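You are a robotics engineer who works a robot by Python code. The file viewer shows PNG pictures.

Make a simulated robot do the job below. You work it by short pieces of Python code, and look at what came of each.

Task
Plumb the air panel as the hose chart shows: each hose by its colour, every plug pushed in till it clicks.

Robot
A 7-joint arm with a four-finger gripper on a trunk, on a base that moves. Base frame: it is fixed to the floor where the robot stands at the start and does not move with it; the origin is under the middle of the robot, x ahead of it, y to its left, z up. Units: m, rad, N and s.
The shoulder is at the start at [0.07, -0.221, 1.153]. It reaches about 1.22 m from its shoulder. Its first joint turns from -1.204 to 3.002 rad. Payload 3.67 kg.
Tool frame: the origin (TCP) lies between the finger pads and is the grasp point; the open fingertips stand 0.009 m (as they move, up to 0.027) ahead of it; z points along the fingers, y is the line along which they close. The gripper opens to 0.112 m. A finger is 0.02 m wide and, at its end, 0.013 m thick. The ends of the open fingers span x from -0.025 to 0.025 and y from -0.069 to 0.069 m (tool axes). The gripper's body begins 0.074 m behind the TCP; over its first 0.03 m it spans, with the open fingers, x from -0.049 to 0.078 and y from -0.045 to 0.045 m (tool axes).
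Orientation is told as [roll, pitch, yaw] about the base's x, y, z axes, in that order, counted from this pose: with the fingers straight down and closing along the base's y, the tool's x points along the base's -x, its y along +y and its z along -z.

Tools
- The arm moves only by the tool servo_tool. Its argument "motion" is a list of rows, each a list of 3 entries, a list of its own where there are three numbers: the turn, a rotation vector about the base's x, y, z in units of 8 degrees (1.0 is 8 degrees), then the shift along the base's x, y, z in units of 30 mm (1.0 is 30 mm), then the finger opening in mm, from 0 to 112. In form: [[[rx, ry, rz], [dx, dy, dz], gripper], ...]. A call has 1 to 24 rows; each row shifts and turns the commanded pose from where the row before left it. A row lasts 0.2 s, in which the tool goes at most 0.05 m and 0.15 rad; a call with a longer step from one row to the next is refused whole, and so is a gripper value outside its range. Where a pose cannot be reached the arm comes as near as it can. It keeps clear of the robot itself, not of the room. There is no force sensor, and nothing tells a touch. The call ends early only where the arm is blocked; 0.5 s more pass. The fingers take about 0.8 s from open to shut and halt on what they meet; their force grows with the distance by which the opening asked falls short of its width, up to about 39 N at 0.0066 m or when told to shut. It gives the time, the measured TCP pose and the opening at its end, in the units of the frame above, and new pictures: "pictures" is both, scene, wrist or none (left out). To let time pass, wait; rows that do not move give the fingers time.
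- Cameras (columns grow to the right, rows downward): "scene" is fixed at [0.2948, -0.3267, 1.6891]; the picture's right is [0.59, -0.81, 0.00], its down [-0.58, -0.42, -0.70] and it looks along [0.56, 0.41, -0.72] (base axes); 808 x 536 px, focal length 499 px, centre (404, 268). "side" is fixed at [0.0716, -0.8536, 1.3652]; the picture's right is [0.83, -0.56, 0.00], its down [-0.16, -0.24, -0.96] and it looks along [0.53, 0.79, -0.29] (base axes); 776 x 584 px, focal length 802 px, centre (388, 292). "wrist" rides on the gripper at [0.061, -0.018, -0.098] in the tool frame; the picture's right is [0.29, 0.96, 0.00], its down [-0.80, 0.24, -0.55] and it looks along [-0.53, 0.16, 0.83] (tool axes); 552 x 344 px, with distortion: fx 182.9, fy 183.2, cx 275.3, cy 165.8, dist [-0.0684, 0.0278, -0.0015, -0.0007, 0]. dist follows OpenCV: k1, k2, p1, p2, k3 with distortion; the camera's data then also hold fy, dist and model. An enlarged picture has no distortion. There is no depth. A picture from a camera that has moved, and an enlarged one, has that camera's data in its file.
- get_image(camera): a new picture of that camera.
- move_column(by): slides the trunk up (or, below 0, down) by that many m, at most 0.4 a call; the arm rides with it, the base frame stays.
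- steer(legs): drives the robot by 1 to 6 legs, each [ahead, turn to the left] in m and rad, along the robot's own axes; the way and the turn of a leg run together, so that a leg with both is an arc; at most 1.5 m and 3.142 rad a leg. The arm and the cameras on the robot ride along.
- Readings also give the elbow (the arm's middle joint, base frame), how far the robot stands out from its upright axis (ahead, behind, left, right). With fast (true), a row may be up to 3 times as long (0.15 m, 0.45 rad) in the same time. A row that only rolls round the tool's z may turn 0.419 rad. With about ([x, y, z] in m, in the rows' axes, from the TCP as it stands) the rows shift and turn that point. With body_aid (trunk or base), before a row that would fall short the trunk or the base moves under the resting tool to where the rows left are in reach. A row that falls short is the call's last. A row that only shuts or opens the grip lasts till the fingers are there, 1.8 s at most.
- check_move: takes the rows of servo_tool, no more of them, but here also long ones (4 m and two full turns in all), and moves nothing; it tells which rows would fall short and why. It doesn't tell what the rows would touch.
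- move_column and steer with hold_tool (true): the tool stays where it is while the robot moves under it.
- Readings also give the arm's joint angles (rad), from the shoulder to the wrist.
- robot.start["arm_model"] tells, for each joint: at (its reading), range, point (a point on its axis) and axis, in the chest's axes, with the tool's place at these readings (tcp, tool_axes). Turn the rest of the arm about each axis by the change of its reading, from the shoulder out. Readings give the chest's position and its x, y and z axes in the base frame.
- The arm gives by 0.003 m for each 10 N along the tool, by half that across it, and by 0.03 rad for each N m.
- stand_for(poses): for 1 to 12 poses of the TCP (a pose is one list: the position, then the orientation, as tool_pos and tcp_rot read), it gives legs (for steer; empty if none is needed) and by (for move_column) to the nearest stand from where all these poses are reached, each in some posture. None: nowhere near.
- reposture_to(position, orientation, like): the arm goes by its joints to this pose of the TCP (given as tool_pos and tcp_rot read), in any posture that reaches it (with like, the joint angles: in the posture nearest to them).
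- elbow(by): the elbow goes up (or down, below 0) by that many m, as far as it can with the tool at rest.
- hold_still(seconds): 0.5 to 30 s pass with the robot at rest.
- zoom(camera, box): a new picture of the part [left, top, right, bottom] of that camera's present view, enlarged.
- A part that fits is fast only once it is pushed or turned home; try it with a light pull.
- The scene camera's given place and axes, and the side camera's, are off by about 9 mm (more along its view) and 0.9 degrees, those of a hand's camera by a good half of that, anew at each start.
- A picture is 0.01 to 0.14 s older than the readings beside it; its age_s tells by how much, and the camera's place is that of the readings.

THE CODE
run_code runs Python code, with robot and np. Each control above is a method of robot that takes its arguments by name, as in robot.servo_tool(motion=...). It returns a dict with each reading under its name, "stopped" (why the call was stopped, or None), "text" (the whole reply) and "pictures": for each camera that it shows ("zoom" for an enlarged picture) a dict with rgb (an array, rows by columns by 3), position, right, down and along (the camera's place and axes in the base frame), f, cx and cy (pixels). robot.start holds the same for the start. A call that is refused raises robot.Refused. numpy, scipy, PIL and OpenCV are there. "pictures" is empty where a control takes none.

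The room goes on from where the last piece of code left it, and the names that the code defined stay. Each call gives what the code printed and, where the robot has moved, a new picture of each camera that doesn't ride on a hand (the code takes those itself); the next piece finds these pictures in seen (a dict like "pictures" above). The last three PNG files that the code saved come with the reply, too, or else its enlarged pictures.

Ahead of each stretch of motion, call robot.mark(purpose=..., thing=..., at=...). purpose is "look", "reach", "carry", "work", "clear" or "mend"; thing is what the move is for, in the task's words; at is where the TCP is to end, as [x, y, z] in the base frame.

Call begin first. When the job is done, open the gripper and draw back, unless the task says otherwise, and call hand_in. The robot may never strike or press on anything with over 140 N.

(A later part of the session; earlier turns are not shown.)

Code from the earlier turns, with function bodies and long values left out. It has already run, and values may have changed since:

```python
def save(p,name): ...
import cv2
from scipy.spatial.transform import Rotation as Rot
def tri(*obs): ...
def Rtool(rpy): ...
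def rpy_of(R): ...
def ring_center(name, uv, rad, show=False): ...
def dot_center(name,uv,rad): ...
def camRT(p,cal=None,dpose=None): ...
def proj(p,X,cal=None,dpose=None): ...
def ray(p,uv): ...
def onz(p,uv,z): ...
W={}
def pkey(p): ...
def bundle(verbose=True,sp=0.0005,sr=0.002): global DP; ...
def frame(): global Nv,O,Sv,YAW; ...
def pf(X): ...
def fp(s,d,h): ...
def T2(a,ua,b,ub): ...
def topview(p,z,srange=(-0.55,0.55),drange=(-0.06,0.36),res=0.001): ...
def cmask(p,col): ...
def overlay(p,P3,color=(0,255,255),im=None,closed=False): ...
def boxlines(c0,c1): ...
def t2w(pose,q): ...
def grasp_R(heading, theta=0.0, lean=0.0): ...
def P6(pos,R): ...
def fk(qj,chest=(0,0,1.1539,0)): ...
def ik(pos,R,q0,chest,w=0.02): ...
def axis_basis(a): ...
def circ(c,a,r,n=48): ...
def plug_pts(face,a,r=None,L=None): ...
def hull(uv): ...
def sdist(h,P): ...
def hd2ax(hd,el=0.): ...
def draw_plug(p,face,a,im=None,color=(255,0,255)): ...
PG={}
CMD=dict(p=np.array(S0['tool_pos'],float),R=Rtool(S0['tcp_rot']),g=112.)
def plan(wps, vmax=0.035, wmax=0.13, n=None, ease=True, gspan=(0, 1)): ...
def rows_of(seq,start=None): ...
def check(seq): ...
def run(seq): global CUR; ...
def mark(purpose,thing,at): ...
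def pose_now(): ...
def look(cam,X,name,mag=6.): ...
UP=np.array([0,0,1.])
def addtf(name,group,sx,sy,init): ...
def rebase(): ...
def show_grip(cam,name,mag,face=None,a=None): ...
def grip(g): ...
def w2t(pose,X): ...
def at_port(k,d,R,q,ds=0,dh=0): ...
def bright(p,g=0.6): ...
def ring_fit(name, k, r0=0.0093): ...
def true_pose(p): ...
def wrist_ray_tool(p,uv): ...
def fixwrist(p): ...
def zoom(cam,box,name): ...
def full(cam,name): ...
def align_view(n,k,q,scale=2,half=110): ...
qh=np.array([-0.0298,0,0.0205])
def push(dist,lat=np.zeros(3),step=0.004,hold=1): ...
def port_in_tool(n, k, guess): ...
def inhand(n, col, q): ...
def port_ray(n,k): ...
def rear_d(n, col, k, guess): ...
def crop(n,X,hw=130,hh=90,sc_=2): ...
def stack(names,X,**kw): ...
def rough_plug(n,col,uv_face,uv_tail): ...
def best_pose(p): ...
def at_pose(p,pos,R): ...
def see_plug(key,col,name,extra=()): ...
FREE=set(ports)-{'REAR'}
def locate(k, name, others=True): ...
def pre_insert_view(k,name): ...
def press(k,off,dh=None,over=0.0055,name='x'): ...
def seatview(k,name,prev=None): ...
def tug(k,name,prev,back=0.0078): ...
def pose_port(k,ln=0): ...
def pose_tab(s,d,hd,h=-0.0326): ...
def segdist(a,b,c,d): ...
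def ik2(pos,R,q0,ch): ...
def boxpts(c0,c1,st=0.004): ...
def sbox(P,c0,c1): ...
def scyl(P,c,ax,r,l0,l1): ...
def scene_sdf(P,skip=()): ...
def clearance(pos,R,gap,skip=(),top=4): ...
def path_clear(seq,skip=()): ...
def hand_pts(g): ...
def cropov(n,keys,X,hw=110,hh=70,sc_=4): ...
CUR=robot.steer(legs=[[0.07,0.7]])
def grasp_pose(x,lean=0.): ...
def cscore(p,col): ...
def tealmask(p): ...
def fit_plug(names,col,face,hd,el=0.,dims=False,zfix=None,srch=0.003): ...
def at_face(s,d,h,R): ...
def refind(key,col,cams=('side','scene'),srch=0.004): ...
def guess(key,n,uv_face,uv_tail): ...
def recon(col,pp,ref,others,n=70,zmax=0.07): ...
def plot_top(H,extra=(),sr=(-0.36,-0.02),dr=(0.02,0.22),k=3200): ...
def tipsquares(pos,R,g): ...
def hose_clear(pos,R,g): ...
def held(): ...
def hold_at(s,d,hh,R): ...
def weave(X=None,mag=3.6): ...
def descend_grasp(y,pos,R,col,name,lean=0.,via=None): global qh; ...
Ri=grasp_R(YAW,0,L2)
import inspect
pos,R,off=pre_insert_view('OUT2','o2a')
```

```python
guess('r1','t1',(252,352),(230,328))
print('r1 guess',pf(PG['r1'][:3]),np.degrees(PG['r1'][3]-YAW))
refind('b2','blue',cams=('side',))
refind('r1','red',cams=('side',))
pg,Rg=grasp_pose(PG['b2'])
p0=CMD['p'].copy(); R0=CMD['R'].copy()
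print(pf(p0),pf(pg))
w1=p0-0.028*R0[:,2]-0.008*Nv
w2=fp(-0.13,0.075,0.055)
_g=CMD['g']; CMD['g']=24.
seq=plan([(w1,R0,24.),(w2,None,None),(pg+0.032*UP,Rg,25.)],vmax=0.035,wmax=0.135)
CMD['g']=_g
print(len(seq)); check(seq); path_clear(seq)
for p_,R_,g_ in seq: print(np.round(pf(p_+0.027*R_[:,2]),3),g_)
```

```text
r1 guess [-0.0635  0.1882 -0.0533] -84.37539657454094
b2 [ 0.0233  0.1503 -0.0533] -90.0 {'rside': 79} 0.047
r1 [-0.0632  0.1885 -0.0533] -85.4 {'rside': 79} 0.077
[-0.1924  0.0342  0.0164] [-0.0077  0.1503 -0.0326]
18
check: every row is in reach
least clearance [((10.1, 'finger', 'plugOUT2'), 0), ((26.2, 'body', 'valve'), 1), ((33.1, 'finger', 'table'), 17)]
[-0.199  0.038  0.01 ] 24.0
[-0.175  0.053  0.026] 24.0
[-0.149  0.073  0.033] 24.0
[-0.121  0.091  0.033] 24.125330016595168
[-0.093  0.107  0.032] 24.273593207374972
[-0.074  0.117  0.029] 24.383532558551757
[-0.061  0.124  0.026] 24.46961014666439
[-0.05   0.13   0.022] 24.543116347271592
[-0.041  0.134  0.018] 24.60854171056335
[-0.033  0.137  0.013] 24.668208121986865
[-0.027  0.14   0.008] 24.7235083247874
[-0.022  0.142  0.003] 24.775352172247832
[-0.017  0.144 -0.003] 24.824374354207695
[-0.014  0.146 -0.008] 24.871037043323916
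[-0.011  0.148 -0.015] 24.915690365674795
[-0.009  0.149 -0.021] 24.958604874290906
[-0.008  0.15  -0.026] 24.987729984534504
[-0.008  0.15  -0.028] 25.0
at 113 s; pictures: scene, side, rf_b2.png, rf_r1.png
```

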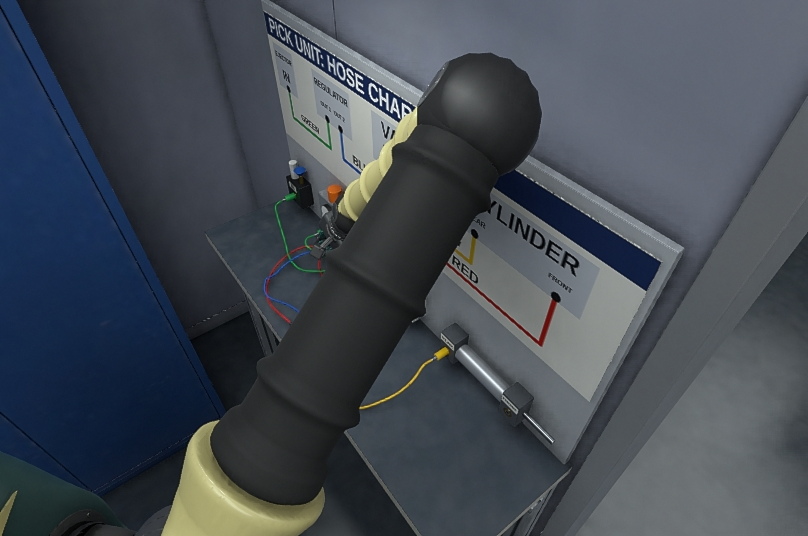

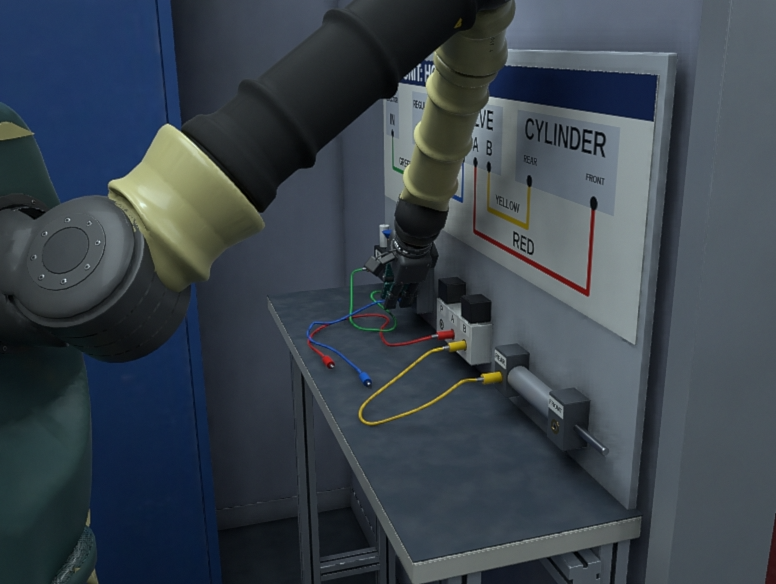

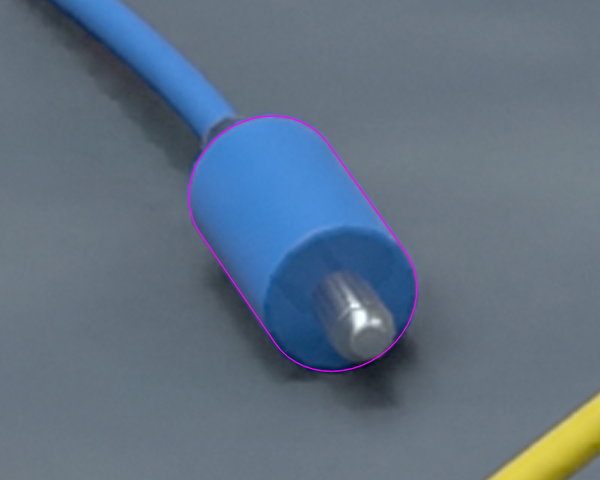

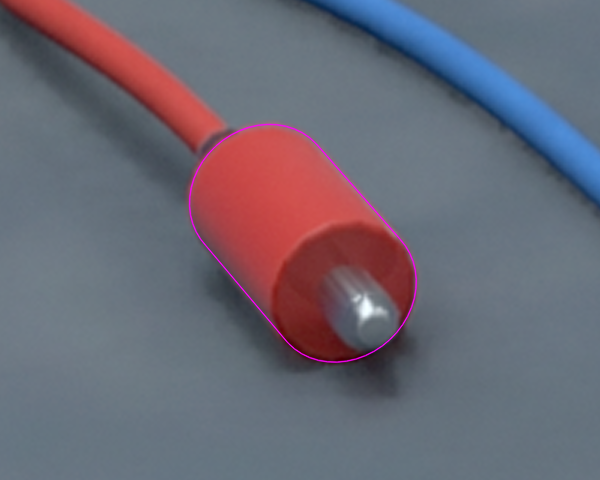

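```python
mark('clear','blue hose plug at regulator OUT 2',w1)
grip(24.)
mark('reach','blue hose second plug',pg)
run(seq)
y,pos,R=see_plug('b2','blue','b2w')
```

```text
rows 1 t 113.3 pos [0.8666, 0.2914, 0.9262] err(s,d,h) mm [ 1.7 -0.8  0.5] rot err [ 0.6329 -0.0973 -0.2913] gap 0.0237 q [2.431, 0.613, 0.157, 1.936, -0.576, -0.077, 1.148]
rows 18 t 117.5 pos [0.7019, 0.15, 0.9099] err(s,d,h) mm [ 0.4 -0.8  1.3] rot err [-0.2812 -0.5822 -0.2903] gap 0.0244 q [2.562, 0.016, -0.194, 2.229, 0.272, -0.354, 2.142]
wrist sees plug at [ 0.0233  0.1503 -0.0533] -89.99159348273623 was [ 0.0233  0.1503 -0.0533] -89.99159348273623 {'_w': 0} 0.0
at 118 s; pictures: scene, side, b2w.png
```

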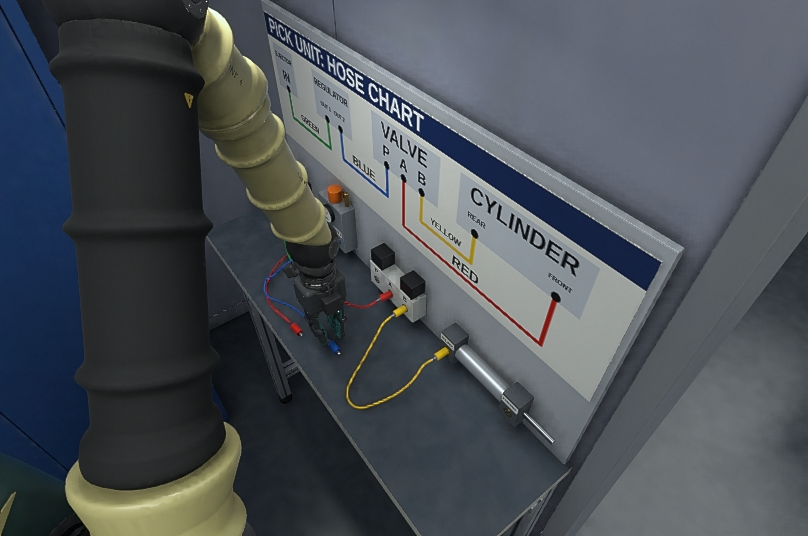

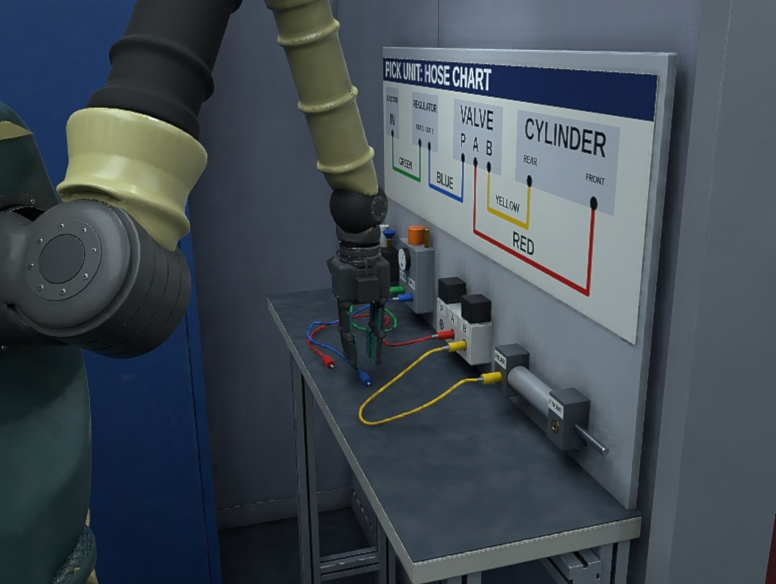

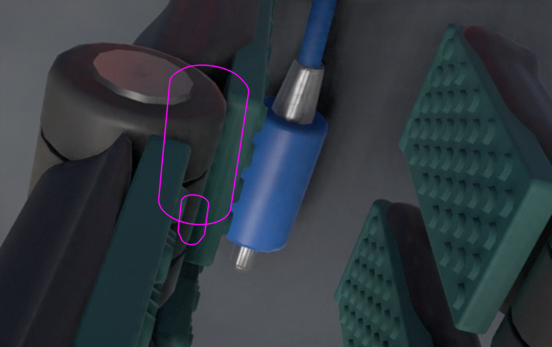

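```python
import types
R0=np.diag([-1.,1.,-1.])
print(Rot.from_matrix(Rtool(CUR['tcp_rot'])@CMD['R'].T).as_rotvec(), Rot.from_matrix(grasp_R(PG['b2'][3])@Rg.T).as_rotvec())
y,pos,R=see_plug('b2','blue','b2w')
look('side',W['OUT2']-0.03*Nv,'t2',6)
```

```text
[-0.0004  0.0022 -0.0042] [0. 0. 0.]
wrist sees plug at [ 0.0248  0.1504 -0.0533] -90.38403659265 was [ 0.0233  0.1503 -0.0533] -89.99159348273623 {'_w': 48} 0.028
at 118 s; pictures: b2w.png, t2.png
```

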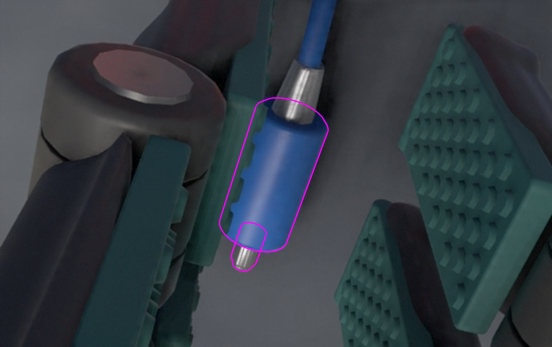

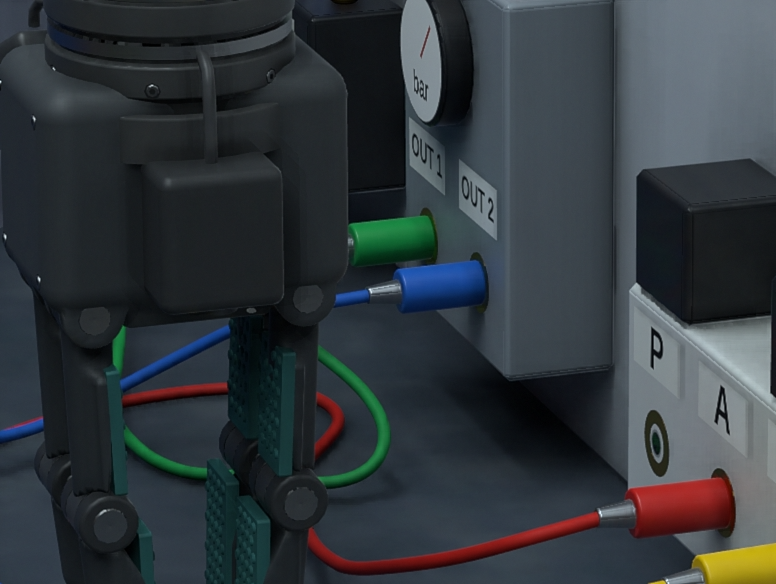

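```python
mark('reach','blue hose second plug',grasp_pose(y)[0])
descend_grasp(y,pos,R,'blue','b2g')
Ri=grasp_R(YAW)
pc=CMD['p'].copy(); Rc=CMD['R'].copy()
Rm=grasp_R(YAW+np.radians(-45))
seq=plan([(pc+0.025*UP,grasp_R(YAW+np.radians(-82)),None),(at_face(-0.025,0.085,0.012,Rm),Rm,None),(at_port('P',0.033,grasp_R(YAW+np.radians(-6)),qh,0.002,0.006),grasp_R(YAW+np.radians(-6)),None),(at_port('P',0.0145,Ri,qh),Ri,None)],vmax=0.022,wmax=0.125)
print(len(seq)); check(seq); path_clear(seq)
for p_,R_,g_ in seq: print(np.round(pf(p_+0.027*R_[:,2]),3),np.round(pf(p_+R_@qh),3))
print(clearance(at_port('P',0,Ri,qh),Ri,14))
```

```text
rows 4 t 118.6 pos [0.698, 0.1499, 0.8775] err(s,d,h) mm [0.2 2.9 0.9] rot err [-0.0023  0.0028  0.0026] gap 0.0244 q [2.505, 0.04, -0.178, 2.227, 0.258, -0.29, 2.15]
rows 1 t 119.1 pos [0.7003, 0.1492, 0.8761] err(s,d,h) mm [ 0.2  0.5 -0.5] rot err [-0.001   0.0003  0.0026] gap 0.0139 q [2.505, 0.042, -0.178, 2.229, 0.26, -0.288, 2.15]
in hand [-0.0299 -0.0001  0.0199] -0.0026769059853060774 41 0.045
15
check: every row is in reach
least clearance [((13.0, 'finger', 'table'), 0), ((17.9, 'knuckle', 'valve'), 14), ((22.2, 'finger', 'plugA'), 12)]
[-0.006  0.15  -0.048] [ 0.024  0.149 -0.041]
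[-0.006  0.15  -0.032] [ 0.023  0.145 -0.025]
[-0.011  0.146 -0.021] [ 0.018  0.138 -0.014]
[-0.019  0.139 -0.011] [ 0.008  0.127 -0.004]
[-0.03   0.129 -0.003] [-0.004  0.114  0.004]
[-0.039  0.118  0.002] [-0.015  0.1    0.009]
[-0.045  0.108  0.005] [-0.024  0.088  0.012]
[-0.048  0.101  0.005] [-0.029  0.078  0.012]
[-0.049  0.094  0.004] [-0.033  0.069  0.011]
[-0.05   0.088  0.004] [-0.037  0.061  0.011]
[-0.05   0.082  0.002] [-0.04   0.054  0.01 ]
[-0.051  0.074  0.001] [-0.044  0.044  0.008]
[-0.051  0.063 -0.001] [-0.048  0.033  0.006]
[-0.051  0.05  -0.005] [-0.05   0.02   0.002]
[-0.05   0.044 -0.007] [-0.05   0.015  0.   ]
[(3.4, 'knuckle', 'valve'), (4.9, 'finger', 'valve'), (13.9, 'back', 'panel'), (16.1, 'wrist', 'panel')]
at 119 s; pictures: scene, side, b2g.png
```

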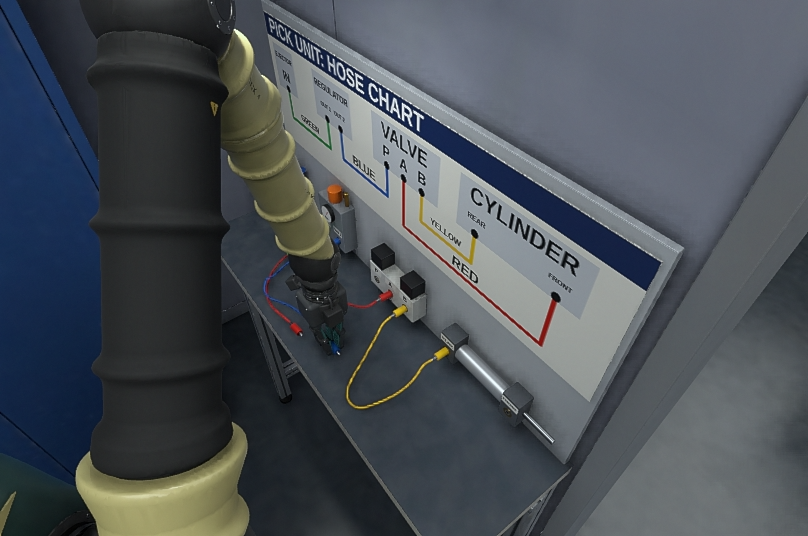

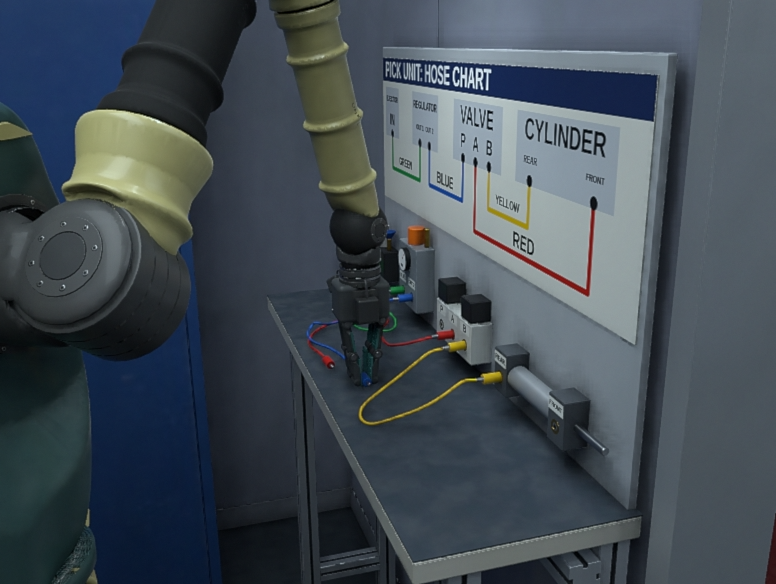

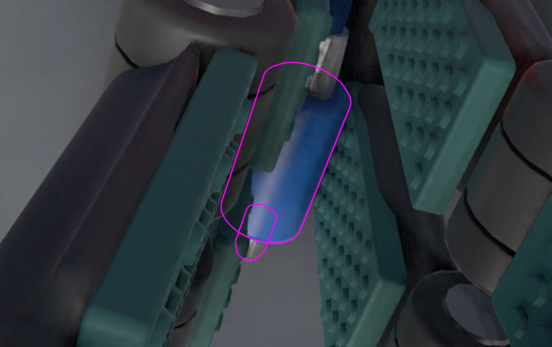

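```python
mark('carry','blue hose plug to valve P',at_port('P',0,Ri,qh))
run(seq)
pos,R,off=pre_insert_view('P','pa')
print(off)
```

```text
rows 15 t 122.6 pos [0.8141, 0.1598, 0.928] err(s,d,h) mm [ 0.6  0.6 -1.2] rot err [-0.0048  0.0015  0.0021] gap 0.0139 q [2.541, 0.353, -0.058, 1.976, -0.483, -0.578, 1.15]
rings [('P', 55)] cost 0.75 shift [-0.1  0.8 -0.1  0.1  0.1  0.2] face offset s,d,h mm [-0.58 14.54 -0.65]
[-0.0006  0.0145 -0.0006]
at 123 s; pictures: scene, side, pas.png, paal.png
```

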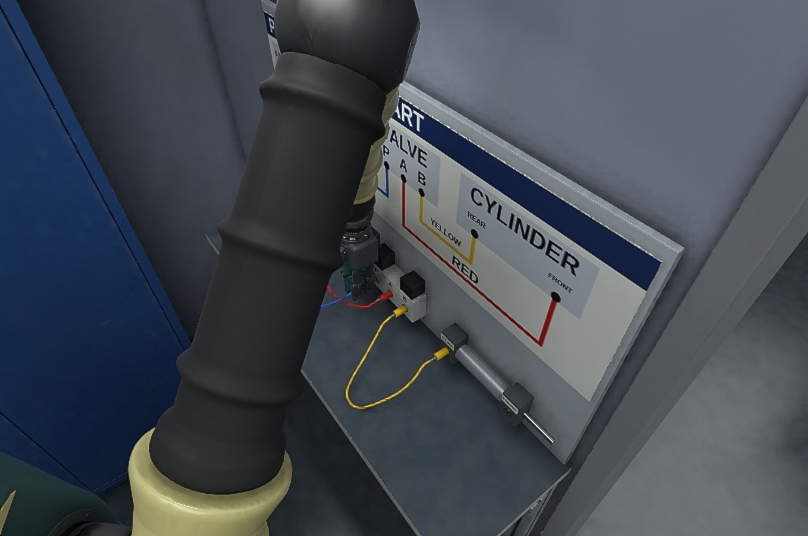

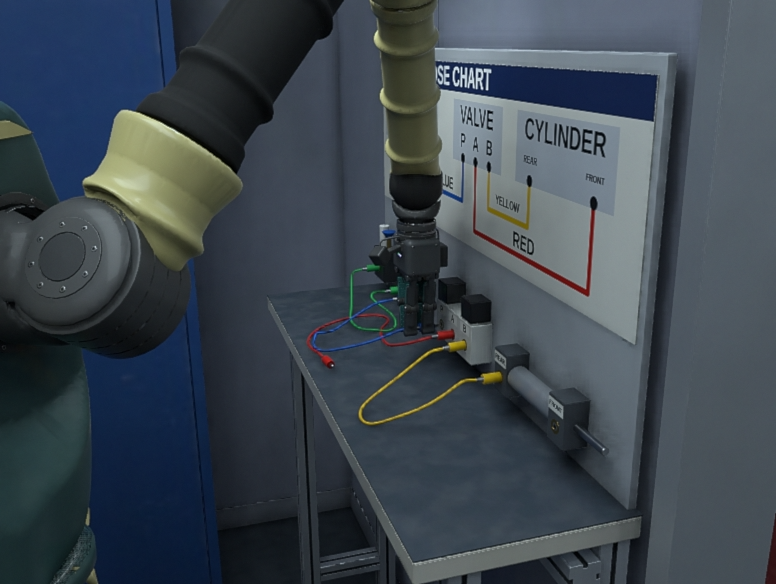

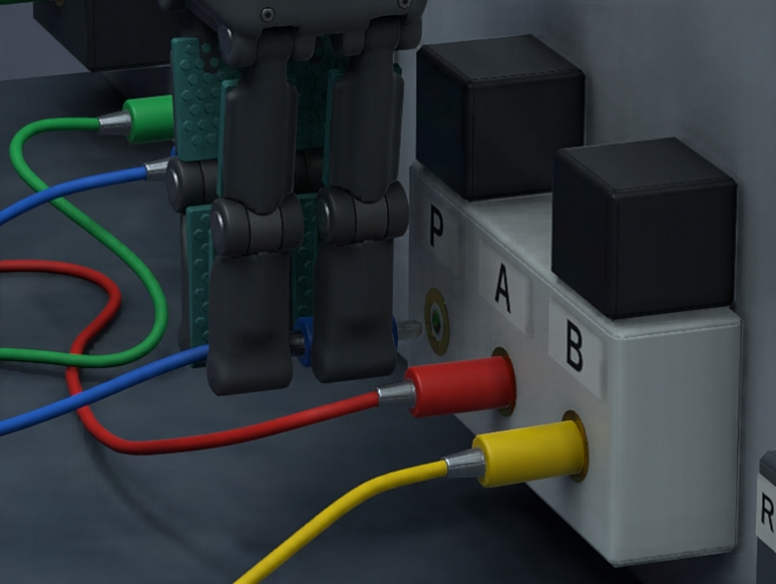

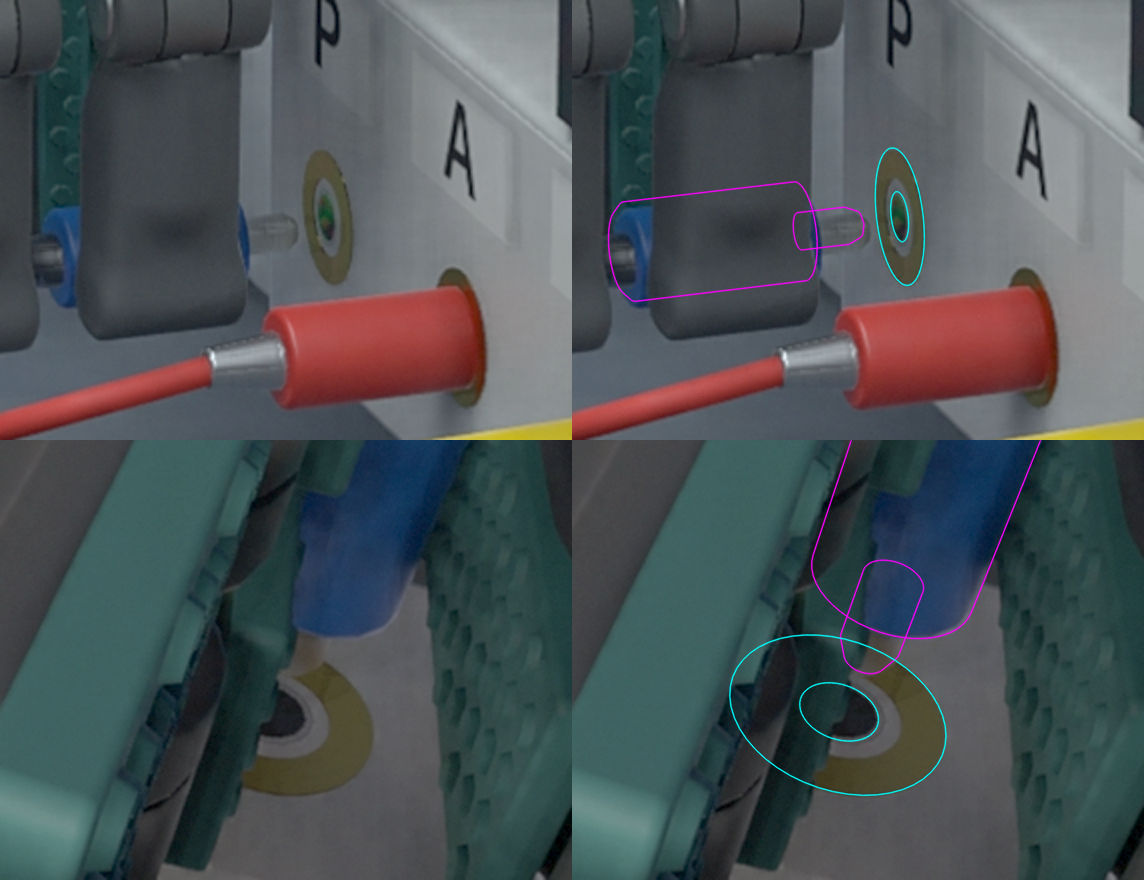

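```python
mark('work','press blue hose plug into valve P',at_port('P',0,Ri,qh))
press('P',off,dh=-0.0012,over=0.0052,name='pb')
```

```text
rows 7 t 124.0 pos [0.8282, 0.1568, 0.9297] err(s,d,h) mm [-1.2  6.  -0.7] rot err [-0.0028  0.0113  0.0052] gap 0.0135 q [2.534, 0.375, -0.061, 1.944, -0.48, -0.606, 1.122]
at 124 s; pictures: scene, side, pb.png
```

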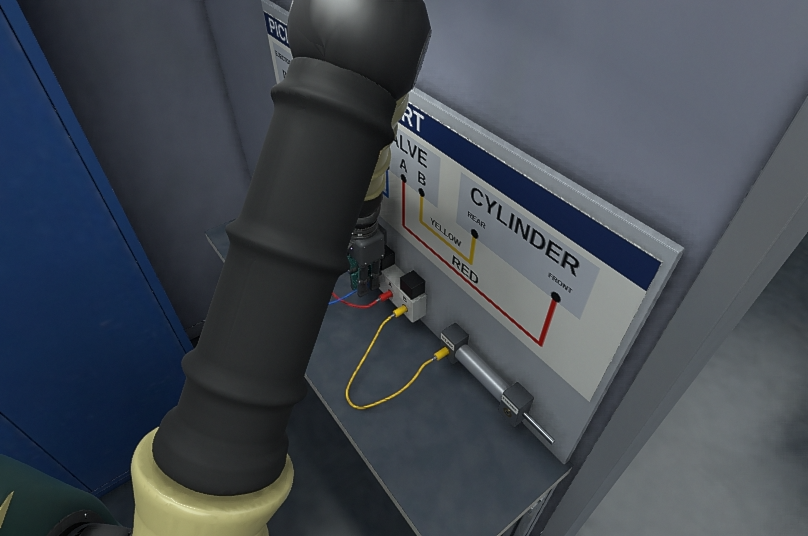

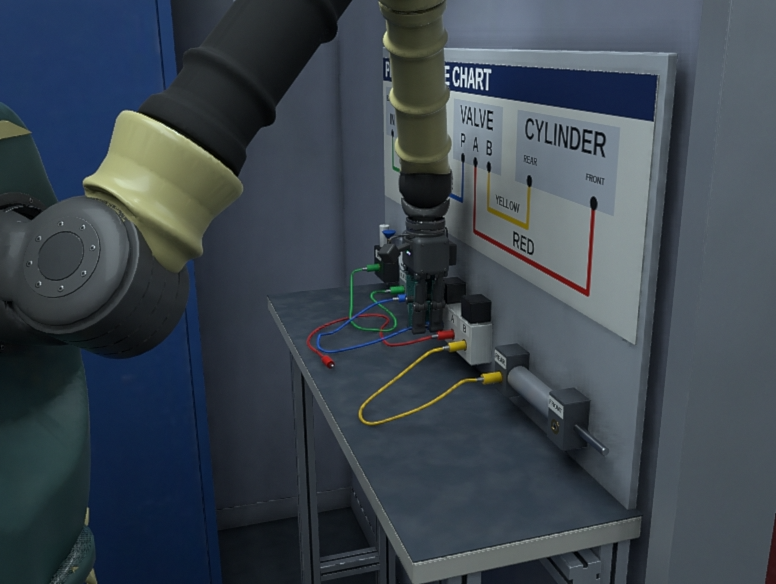

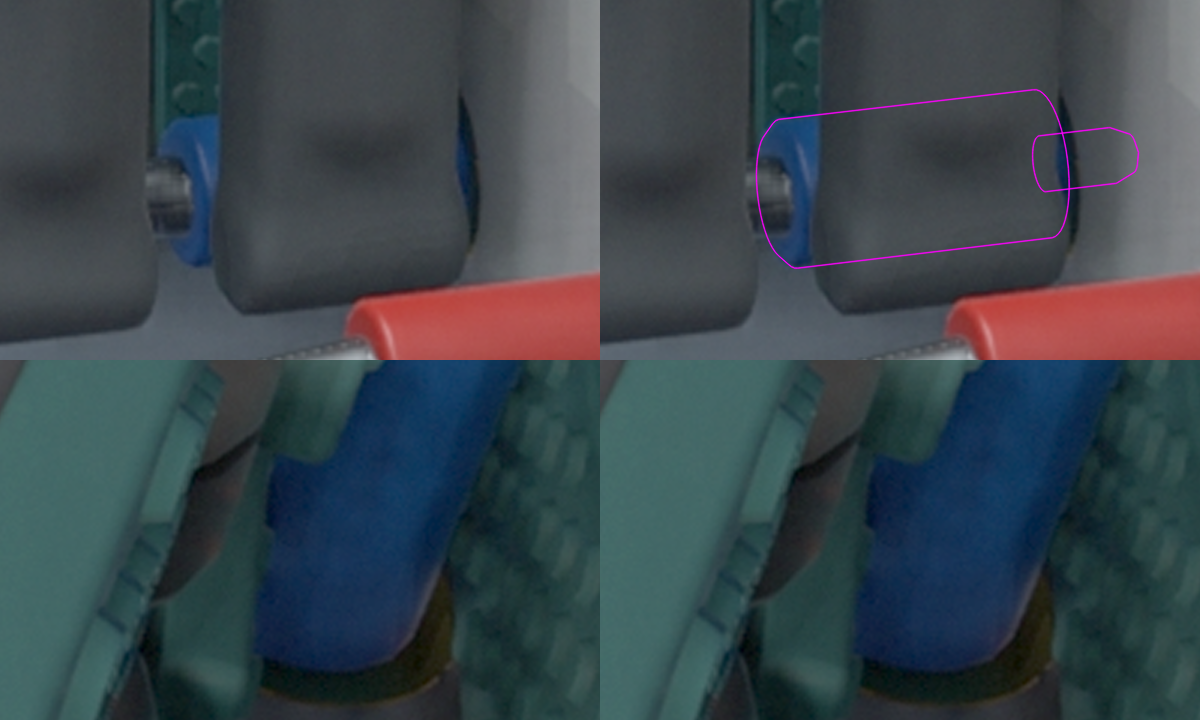

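```python
tug('P','pc','pb')
look('side',fp(-0.14,0.12,-0.04),'t1',4)
```

```text
rows 3 t 124.9 pos [0.828, 0.1569, 0.9293] err(s,d,h) mm [-1.2 -1.6 -1.1] rot err [-0.0037 -0.002   0.0001] gap 0.0135 q [2.536, 0.361, -0.066, 1.953, -0.48, -0.59, 1.133]
at 125 s; pictures: scene, side, pc.png, t1.png
```

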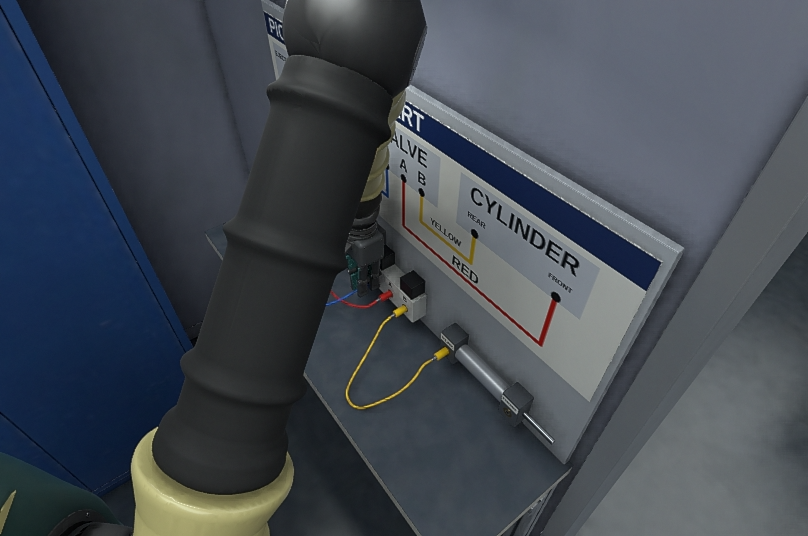

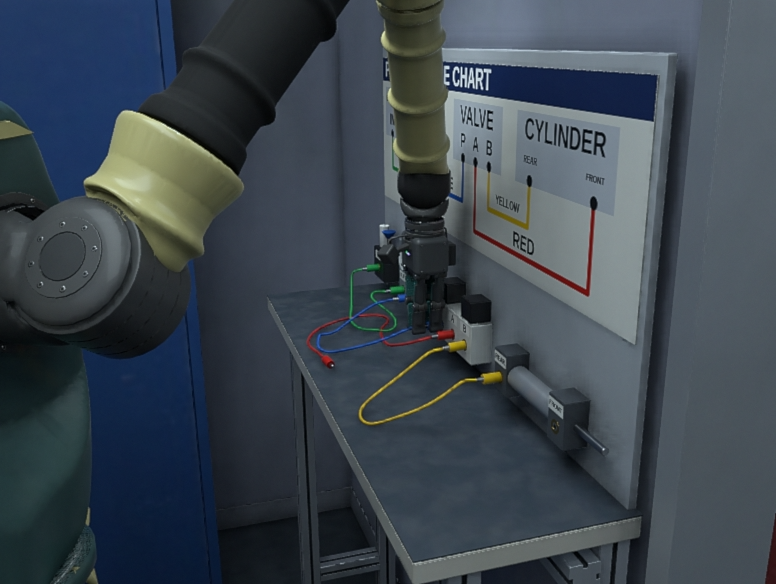

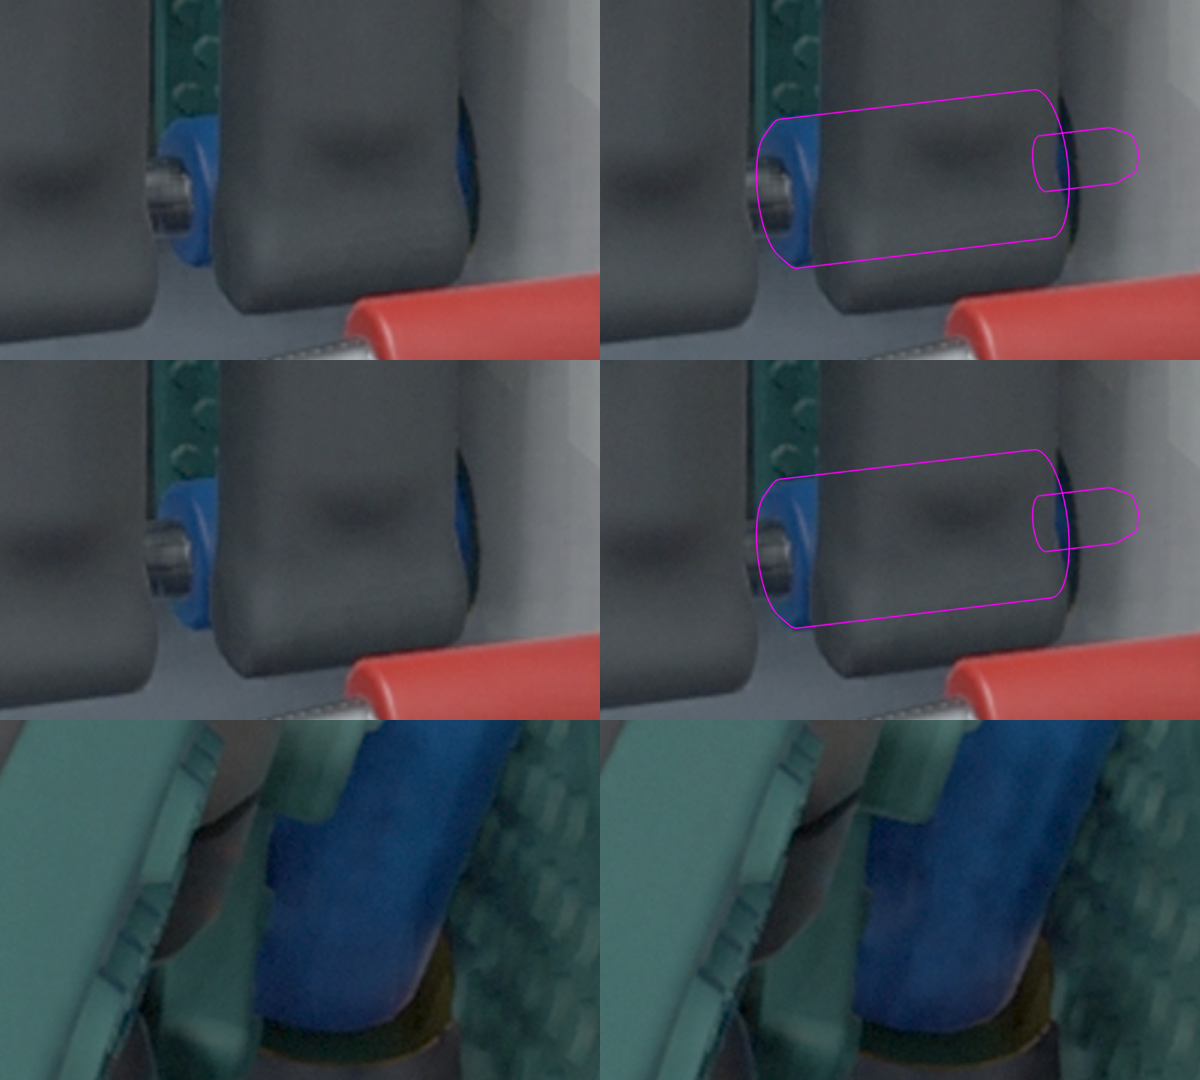

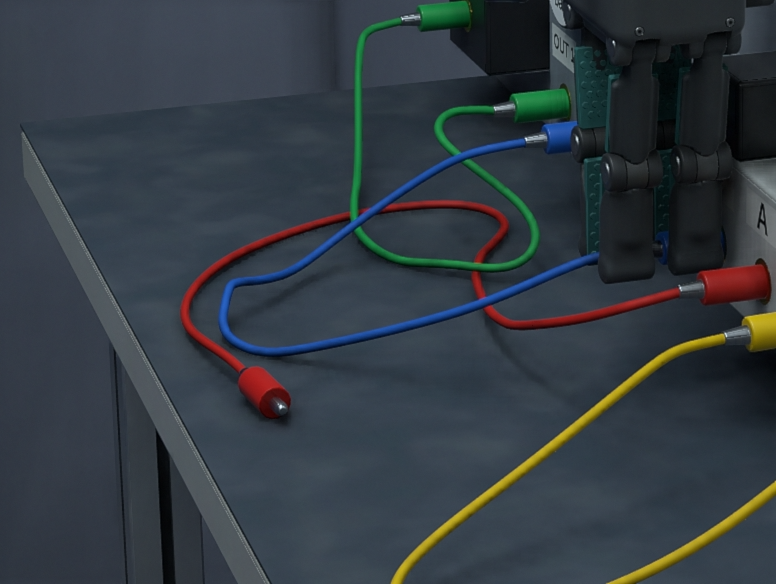

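```python
FREE.discard('P')
refind('r1','red',cams=('side',))
print([j['range'] for j in robot.start['arm_model']['joints']] if 'joints' in robot.start['arm_model'] else robot.start['arm_model'])
print(CUR['text'])
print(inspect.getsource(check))
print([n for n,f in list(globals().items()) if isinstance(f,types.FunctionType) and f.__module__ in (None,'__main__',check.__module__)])
pg,Rg=grasp_pose(PG['r1'])
sv=dict(CMD)
pa=CMD['p'].copy(); Ra=CMD['R'].copy()
CMD['g']=24.
seqA=plan([(pa+0.03*UP-0.008*Nv,Ra,24.),(fp(-0.075,0.125,0.05),None if False else grasp_R(YAW+np.radians(-45)),None),(pg+0.032*UP,Rg,24.)],vmax=0.035,wmax=0.135)
CMD.update(sv)
print(len(seqA)); check(seqA); path_clear(seqA)
q_=np.array([-0.031,0,0.0207])
def Rh(a): return grasp_R(YAW+np.radians(a))
test=[(pg+0.032*UP,Rg,24.),(pg,Rg,24.),(pg+0.025*UP,Rg,24.),(at_face(0.05,0.18,-0.02,Rh(-85)),Rh(-85),24.),(at_face(0.18,0.16,-0.01,Rh(-75)),Rh(-75),24.),(at_face(0.29,0.11,0.0,Rh(-50)),Rh(-50),24.),(at_port('FRONT',0.035,Rh(-8),q_),Rh(-8),24.),(at_port('FRONT',-0.005,Rh(0),q_),Rh(0),24.)]
print(robot.check_move(motion=rows_of([seqA[3],seqA[8]]+test))['text'])
```

```text
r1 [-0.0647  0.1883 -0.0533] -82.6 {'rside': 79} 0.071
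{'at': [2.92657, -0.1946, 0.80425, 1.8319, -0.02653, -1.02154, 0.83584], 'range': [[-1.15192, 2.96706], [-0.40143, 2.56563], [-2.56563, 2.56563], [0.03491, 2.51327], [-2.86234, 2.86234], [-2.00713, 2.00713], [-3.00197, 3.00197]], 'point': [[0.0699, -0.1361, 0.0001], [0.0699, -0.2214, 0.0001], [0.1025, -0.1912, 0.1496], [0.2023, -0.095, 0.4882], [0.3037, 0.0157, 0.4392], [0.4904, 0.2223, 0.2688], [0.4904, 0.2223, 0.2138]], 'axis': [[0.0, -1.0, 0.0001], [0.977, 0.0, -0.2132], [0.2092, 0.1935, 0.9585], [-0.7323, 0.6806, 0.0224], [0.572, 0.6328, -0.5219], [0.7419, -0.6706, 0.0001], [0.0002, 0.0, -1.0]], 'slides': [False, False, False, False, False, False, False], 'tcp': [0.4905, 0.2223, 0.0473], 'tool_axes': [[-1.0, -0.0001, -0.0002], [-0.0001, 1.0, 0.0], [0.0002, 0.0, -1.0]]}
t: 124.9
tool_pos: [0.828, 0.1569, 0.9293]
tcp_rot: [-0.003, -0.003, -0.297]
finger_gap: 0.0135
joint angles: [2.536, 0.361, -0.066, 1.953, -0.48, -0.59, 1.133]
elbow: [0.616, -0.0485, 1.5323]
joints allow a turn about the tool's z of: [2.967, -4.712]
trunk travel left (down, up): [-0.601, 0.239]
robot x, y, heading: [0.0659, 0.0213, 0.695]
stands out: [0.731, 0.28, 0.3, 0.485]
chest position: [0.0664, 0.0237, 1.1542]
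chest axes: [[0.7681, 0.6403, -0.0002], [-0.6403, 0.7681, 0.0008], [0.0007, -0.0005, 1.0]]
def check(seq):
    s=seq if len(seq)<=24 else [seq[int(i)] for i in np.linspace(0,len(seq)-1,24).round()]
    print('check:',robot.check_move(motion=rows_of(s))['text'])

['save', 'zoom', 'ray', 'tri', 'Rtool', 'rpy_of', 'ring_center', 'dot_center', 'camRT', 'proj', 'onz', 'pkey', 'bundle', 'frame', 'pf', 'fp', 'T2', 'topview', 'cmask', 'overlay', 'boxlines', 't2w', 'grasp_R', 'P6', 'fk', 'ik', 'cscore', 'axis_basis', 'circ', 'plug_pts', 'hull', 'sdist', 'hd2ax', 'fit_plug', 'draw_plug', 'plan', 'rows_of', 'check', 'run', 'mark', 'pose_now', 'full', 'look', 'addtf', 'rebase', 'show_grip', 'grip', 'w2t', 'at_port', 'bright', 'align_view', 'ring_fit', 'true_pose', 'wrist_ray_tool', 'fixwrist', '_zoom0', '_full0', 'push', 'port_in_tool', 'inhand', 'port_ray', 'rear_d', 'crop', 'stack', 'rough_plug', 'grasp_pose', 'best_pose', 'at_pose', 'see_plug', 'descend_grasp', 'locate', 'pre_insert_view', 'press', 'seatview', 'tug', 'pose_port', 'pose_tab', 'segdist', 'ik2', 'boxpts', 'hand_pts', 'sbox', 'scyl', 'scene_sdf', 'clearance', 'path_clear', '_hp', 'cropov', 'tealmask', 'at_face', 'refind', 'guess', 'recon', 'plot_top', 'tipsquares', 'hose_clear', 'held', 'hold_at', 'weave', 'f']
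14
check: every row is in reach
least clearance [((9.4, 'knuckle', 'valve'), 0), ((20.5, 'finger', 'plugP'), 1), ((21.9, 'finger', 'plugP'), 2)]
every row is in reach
at 125 s; pictures: scene, side, rf_r1.png
```

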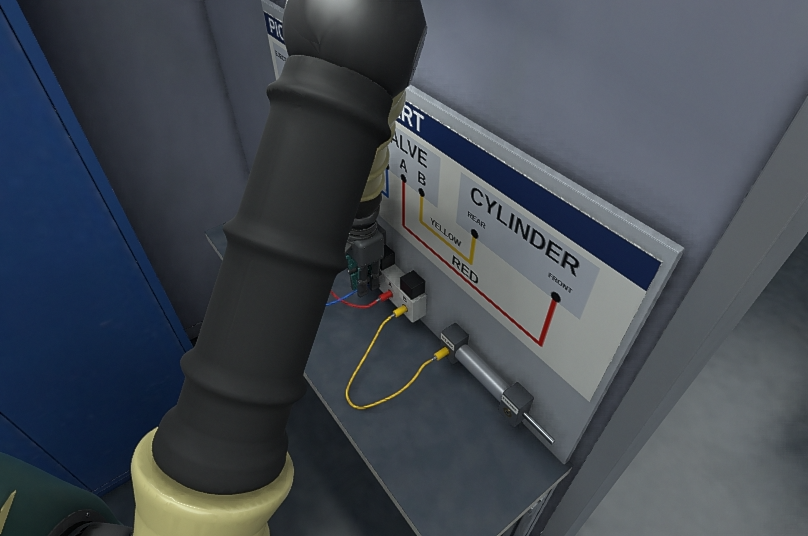

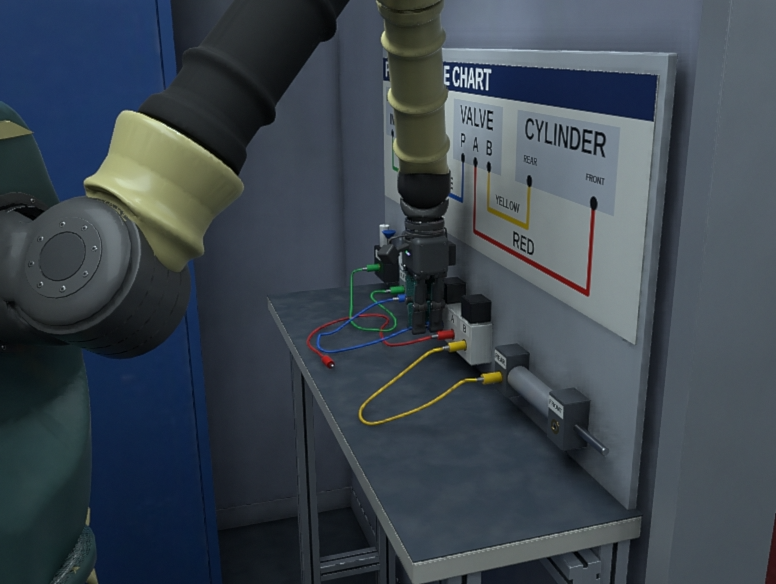

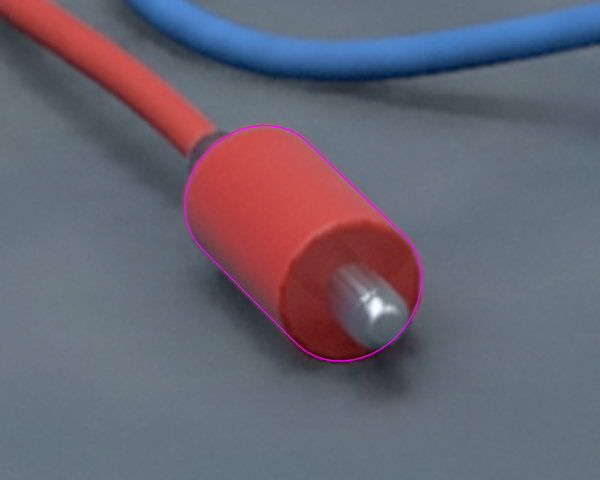

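```python
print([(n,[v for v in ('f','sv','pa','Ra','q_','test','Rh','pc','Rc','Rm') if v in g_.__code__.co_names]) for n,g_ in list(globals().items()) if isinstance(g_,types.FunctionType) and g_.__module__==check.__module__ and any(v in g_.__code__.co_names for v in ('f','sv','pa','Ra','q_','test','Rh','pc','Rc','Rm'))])
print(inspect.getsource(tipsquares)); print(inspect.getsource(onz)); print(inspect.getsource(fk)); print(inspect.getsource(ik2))
pp=look('side',fp(-0.11,0.165,-0.05),'t3',6)
ZT=O[2]-0.0603
im=bright(pp,0.8).copy()
for sy in (-1,1):
  for x0,x1 in((-0.025,-0.005),(0.005,0.025)):
    for zz,colr in((0.0025,(255,255,0)),(0.012,(255,0,255))):
        c=np.array([pg+Rg@np.array([x,sy*y_,0]) for x,y_ in((x0,0.012),(x1,0.012),(x1,0.025),(x0,0.025))]); c[:,2]=ZT+zz
        cv2.polylines(im,[np.round(proj(pp,c)).astype(np.int32)],True,colr,1,cv2.LINE_AA)
save(im,'t3.png')
pw=full('wrist','t4')
```

```text
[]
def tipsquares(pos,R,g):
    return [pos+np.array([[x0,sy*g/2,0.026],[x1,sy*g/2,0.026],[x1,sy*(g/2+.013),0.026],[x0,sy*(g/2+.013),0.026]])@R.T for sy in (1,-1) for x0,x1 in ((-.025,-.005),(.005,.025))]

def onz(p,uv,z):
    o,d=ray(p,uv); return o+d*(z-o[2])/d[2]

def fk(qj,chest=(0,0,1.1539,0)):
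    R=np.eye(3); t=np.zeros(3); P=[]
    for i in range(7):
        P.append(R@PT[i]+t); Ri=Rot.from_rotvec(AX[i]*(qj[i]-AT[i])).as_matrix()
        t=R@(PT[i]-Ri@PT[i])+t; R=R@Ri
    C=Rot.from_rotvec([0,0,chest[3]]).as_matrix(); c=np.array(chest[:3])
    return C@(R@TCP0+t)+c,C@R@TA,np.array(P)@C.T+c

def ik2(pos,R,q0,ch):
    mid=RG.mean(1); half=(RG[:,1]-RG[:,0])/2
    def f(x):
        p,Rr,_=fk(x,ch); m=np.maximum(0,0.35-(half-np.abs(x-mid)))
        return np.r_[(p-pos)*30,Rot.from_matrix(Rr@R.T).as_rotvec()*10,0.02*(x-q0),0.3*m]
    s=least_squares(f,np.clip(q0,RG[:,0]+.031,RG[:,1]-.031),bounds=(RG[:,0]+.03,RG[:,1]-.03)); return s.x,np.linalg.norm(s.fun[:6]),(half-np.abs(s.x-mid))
at 125 s; pictures: t3.png, t4.png
```

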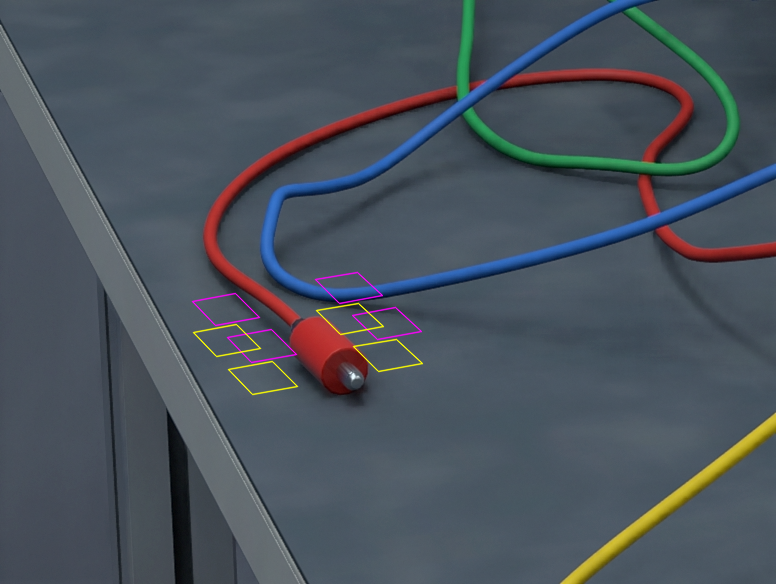

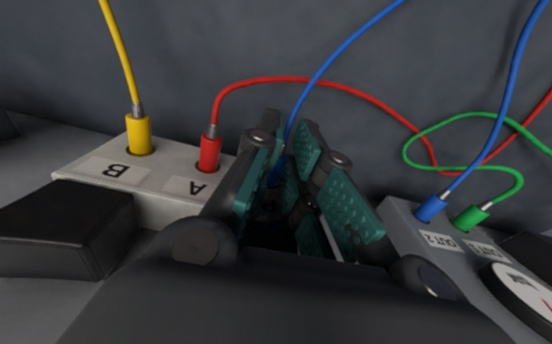

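```python
for p_,R_,g_ in seqA: print(np.round(pf(p_+0.027*R_[:,2]),3),g_)
mark('clear','blue hose plug at valve P',pa+0.03*UP-0.008*Nv)
grip(24.)
mark('reach','red hose free plug',pg)
run(seqA)
y,pos,R=see_plug('r1','red','r1w')
pw=look('wrist',fp(-0.115,0.175,-0.055),'t4',2.5)
ps=look('side',fp(-0.11,0.165,-0.045),'t3',6)
psc=look('scene',fp(-0.11,0.165,-0.045),'t5',6)
```

```text
[-0.049  0.036  0.012] 24.0
[-0.052  0.055  0.024] 24.0
[-0.056  0.07   0.024] 24.0
[-0.06   0.082  0.024] 24.0
[-0.064  0.093  0.024] 24.0
[-0.068  0.104  0.023] 24.0
[-0.072  0.116  0.023] 24.0
[-0.076  0.128  0.023] 24.0
[-0.08   0.141  0.019] 24.0
[-0.084  0.154  0.011] 24.0
[-0.088  0.167 -0.001] 24.0
[-0.092  0.18  -0.014] 24.0
[-0.094  0.189 -0.023] 24.0
[-0.095  0.192 -0.028] 24.0
rows 1 t 126.0 pos [0.8261, 0.1546, 0.9289] err(s,d,h) mm [ 1.5 -0.5 -1.5] rot err [-0.0057 -0.0014  0.0001] gap 0.0237 q [2.538, 0.36, -0.068, 1.957, -0.48, -0.588, 1.134]
rows 14 t 129.1 pos [0.686, 0.2461, 0.9089] err(s,d,h) mm [1.  0.5 0.3] rot err [0.0026 0.0036 0.0056] gap 0.0237 q [2.527, -0.079, -0.063, 2.129, 0.26, -0.415, 2.185]
wrist sees plug at [-0.0638  0.1884 -0.0533] -82.82015113876515 was [-0.0647  0.1883 -0.0533] -82.59149901414769 {'_w': 47} 0.026
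at 129 s; pictures: scene, side, t4.png, t3.png, t5.png
```

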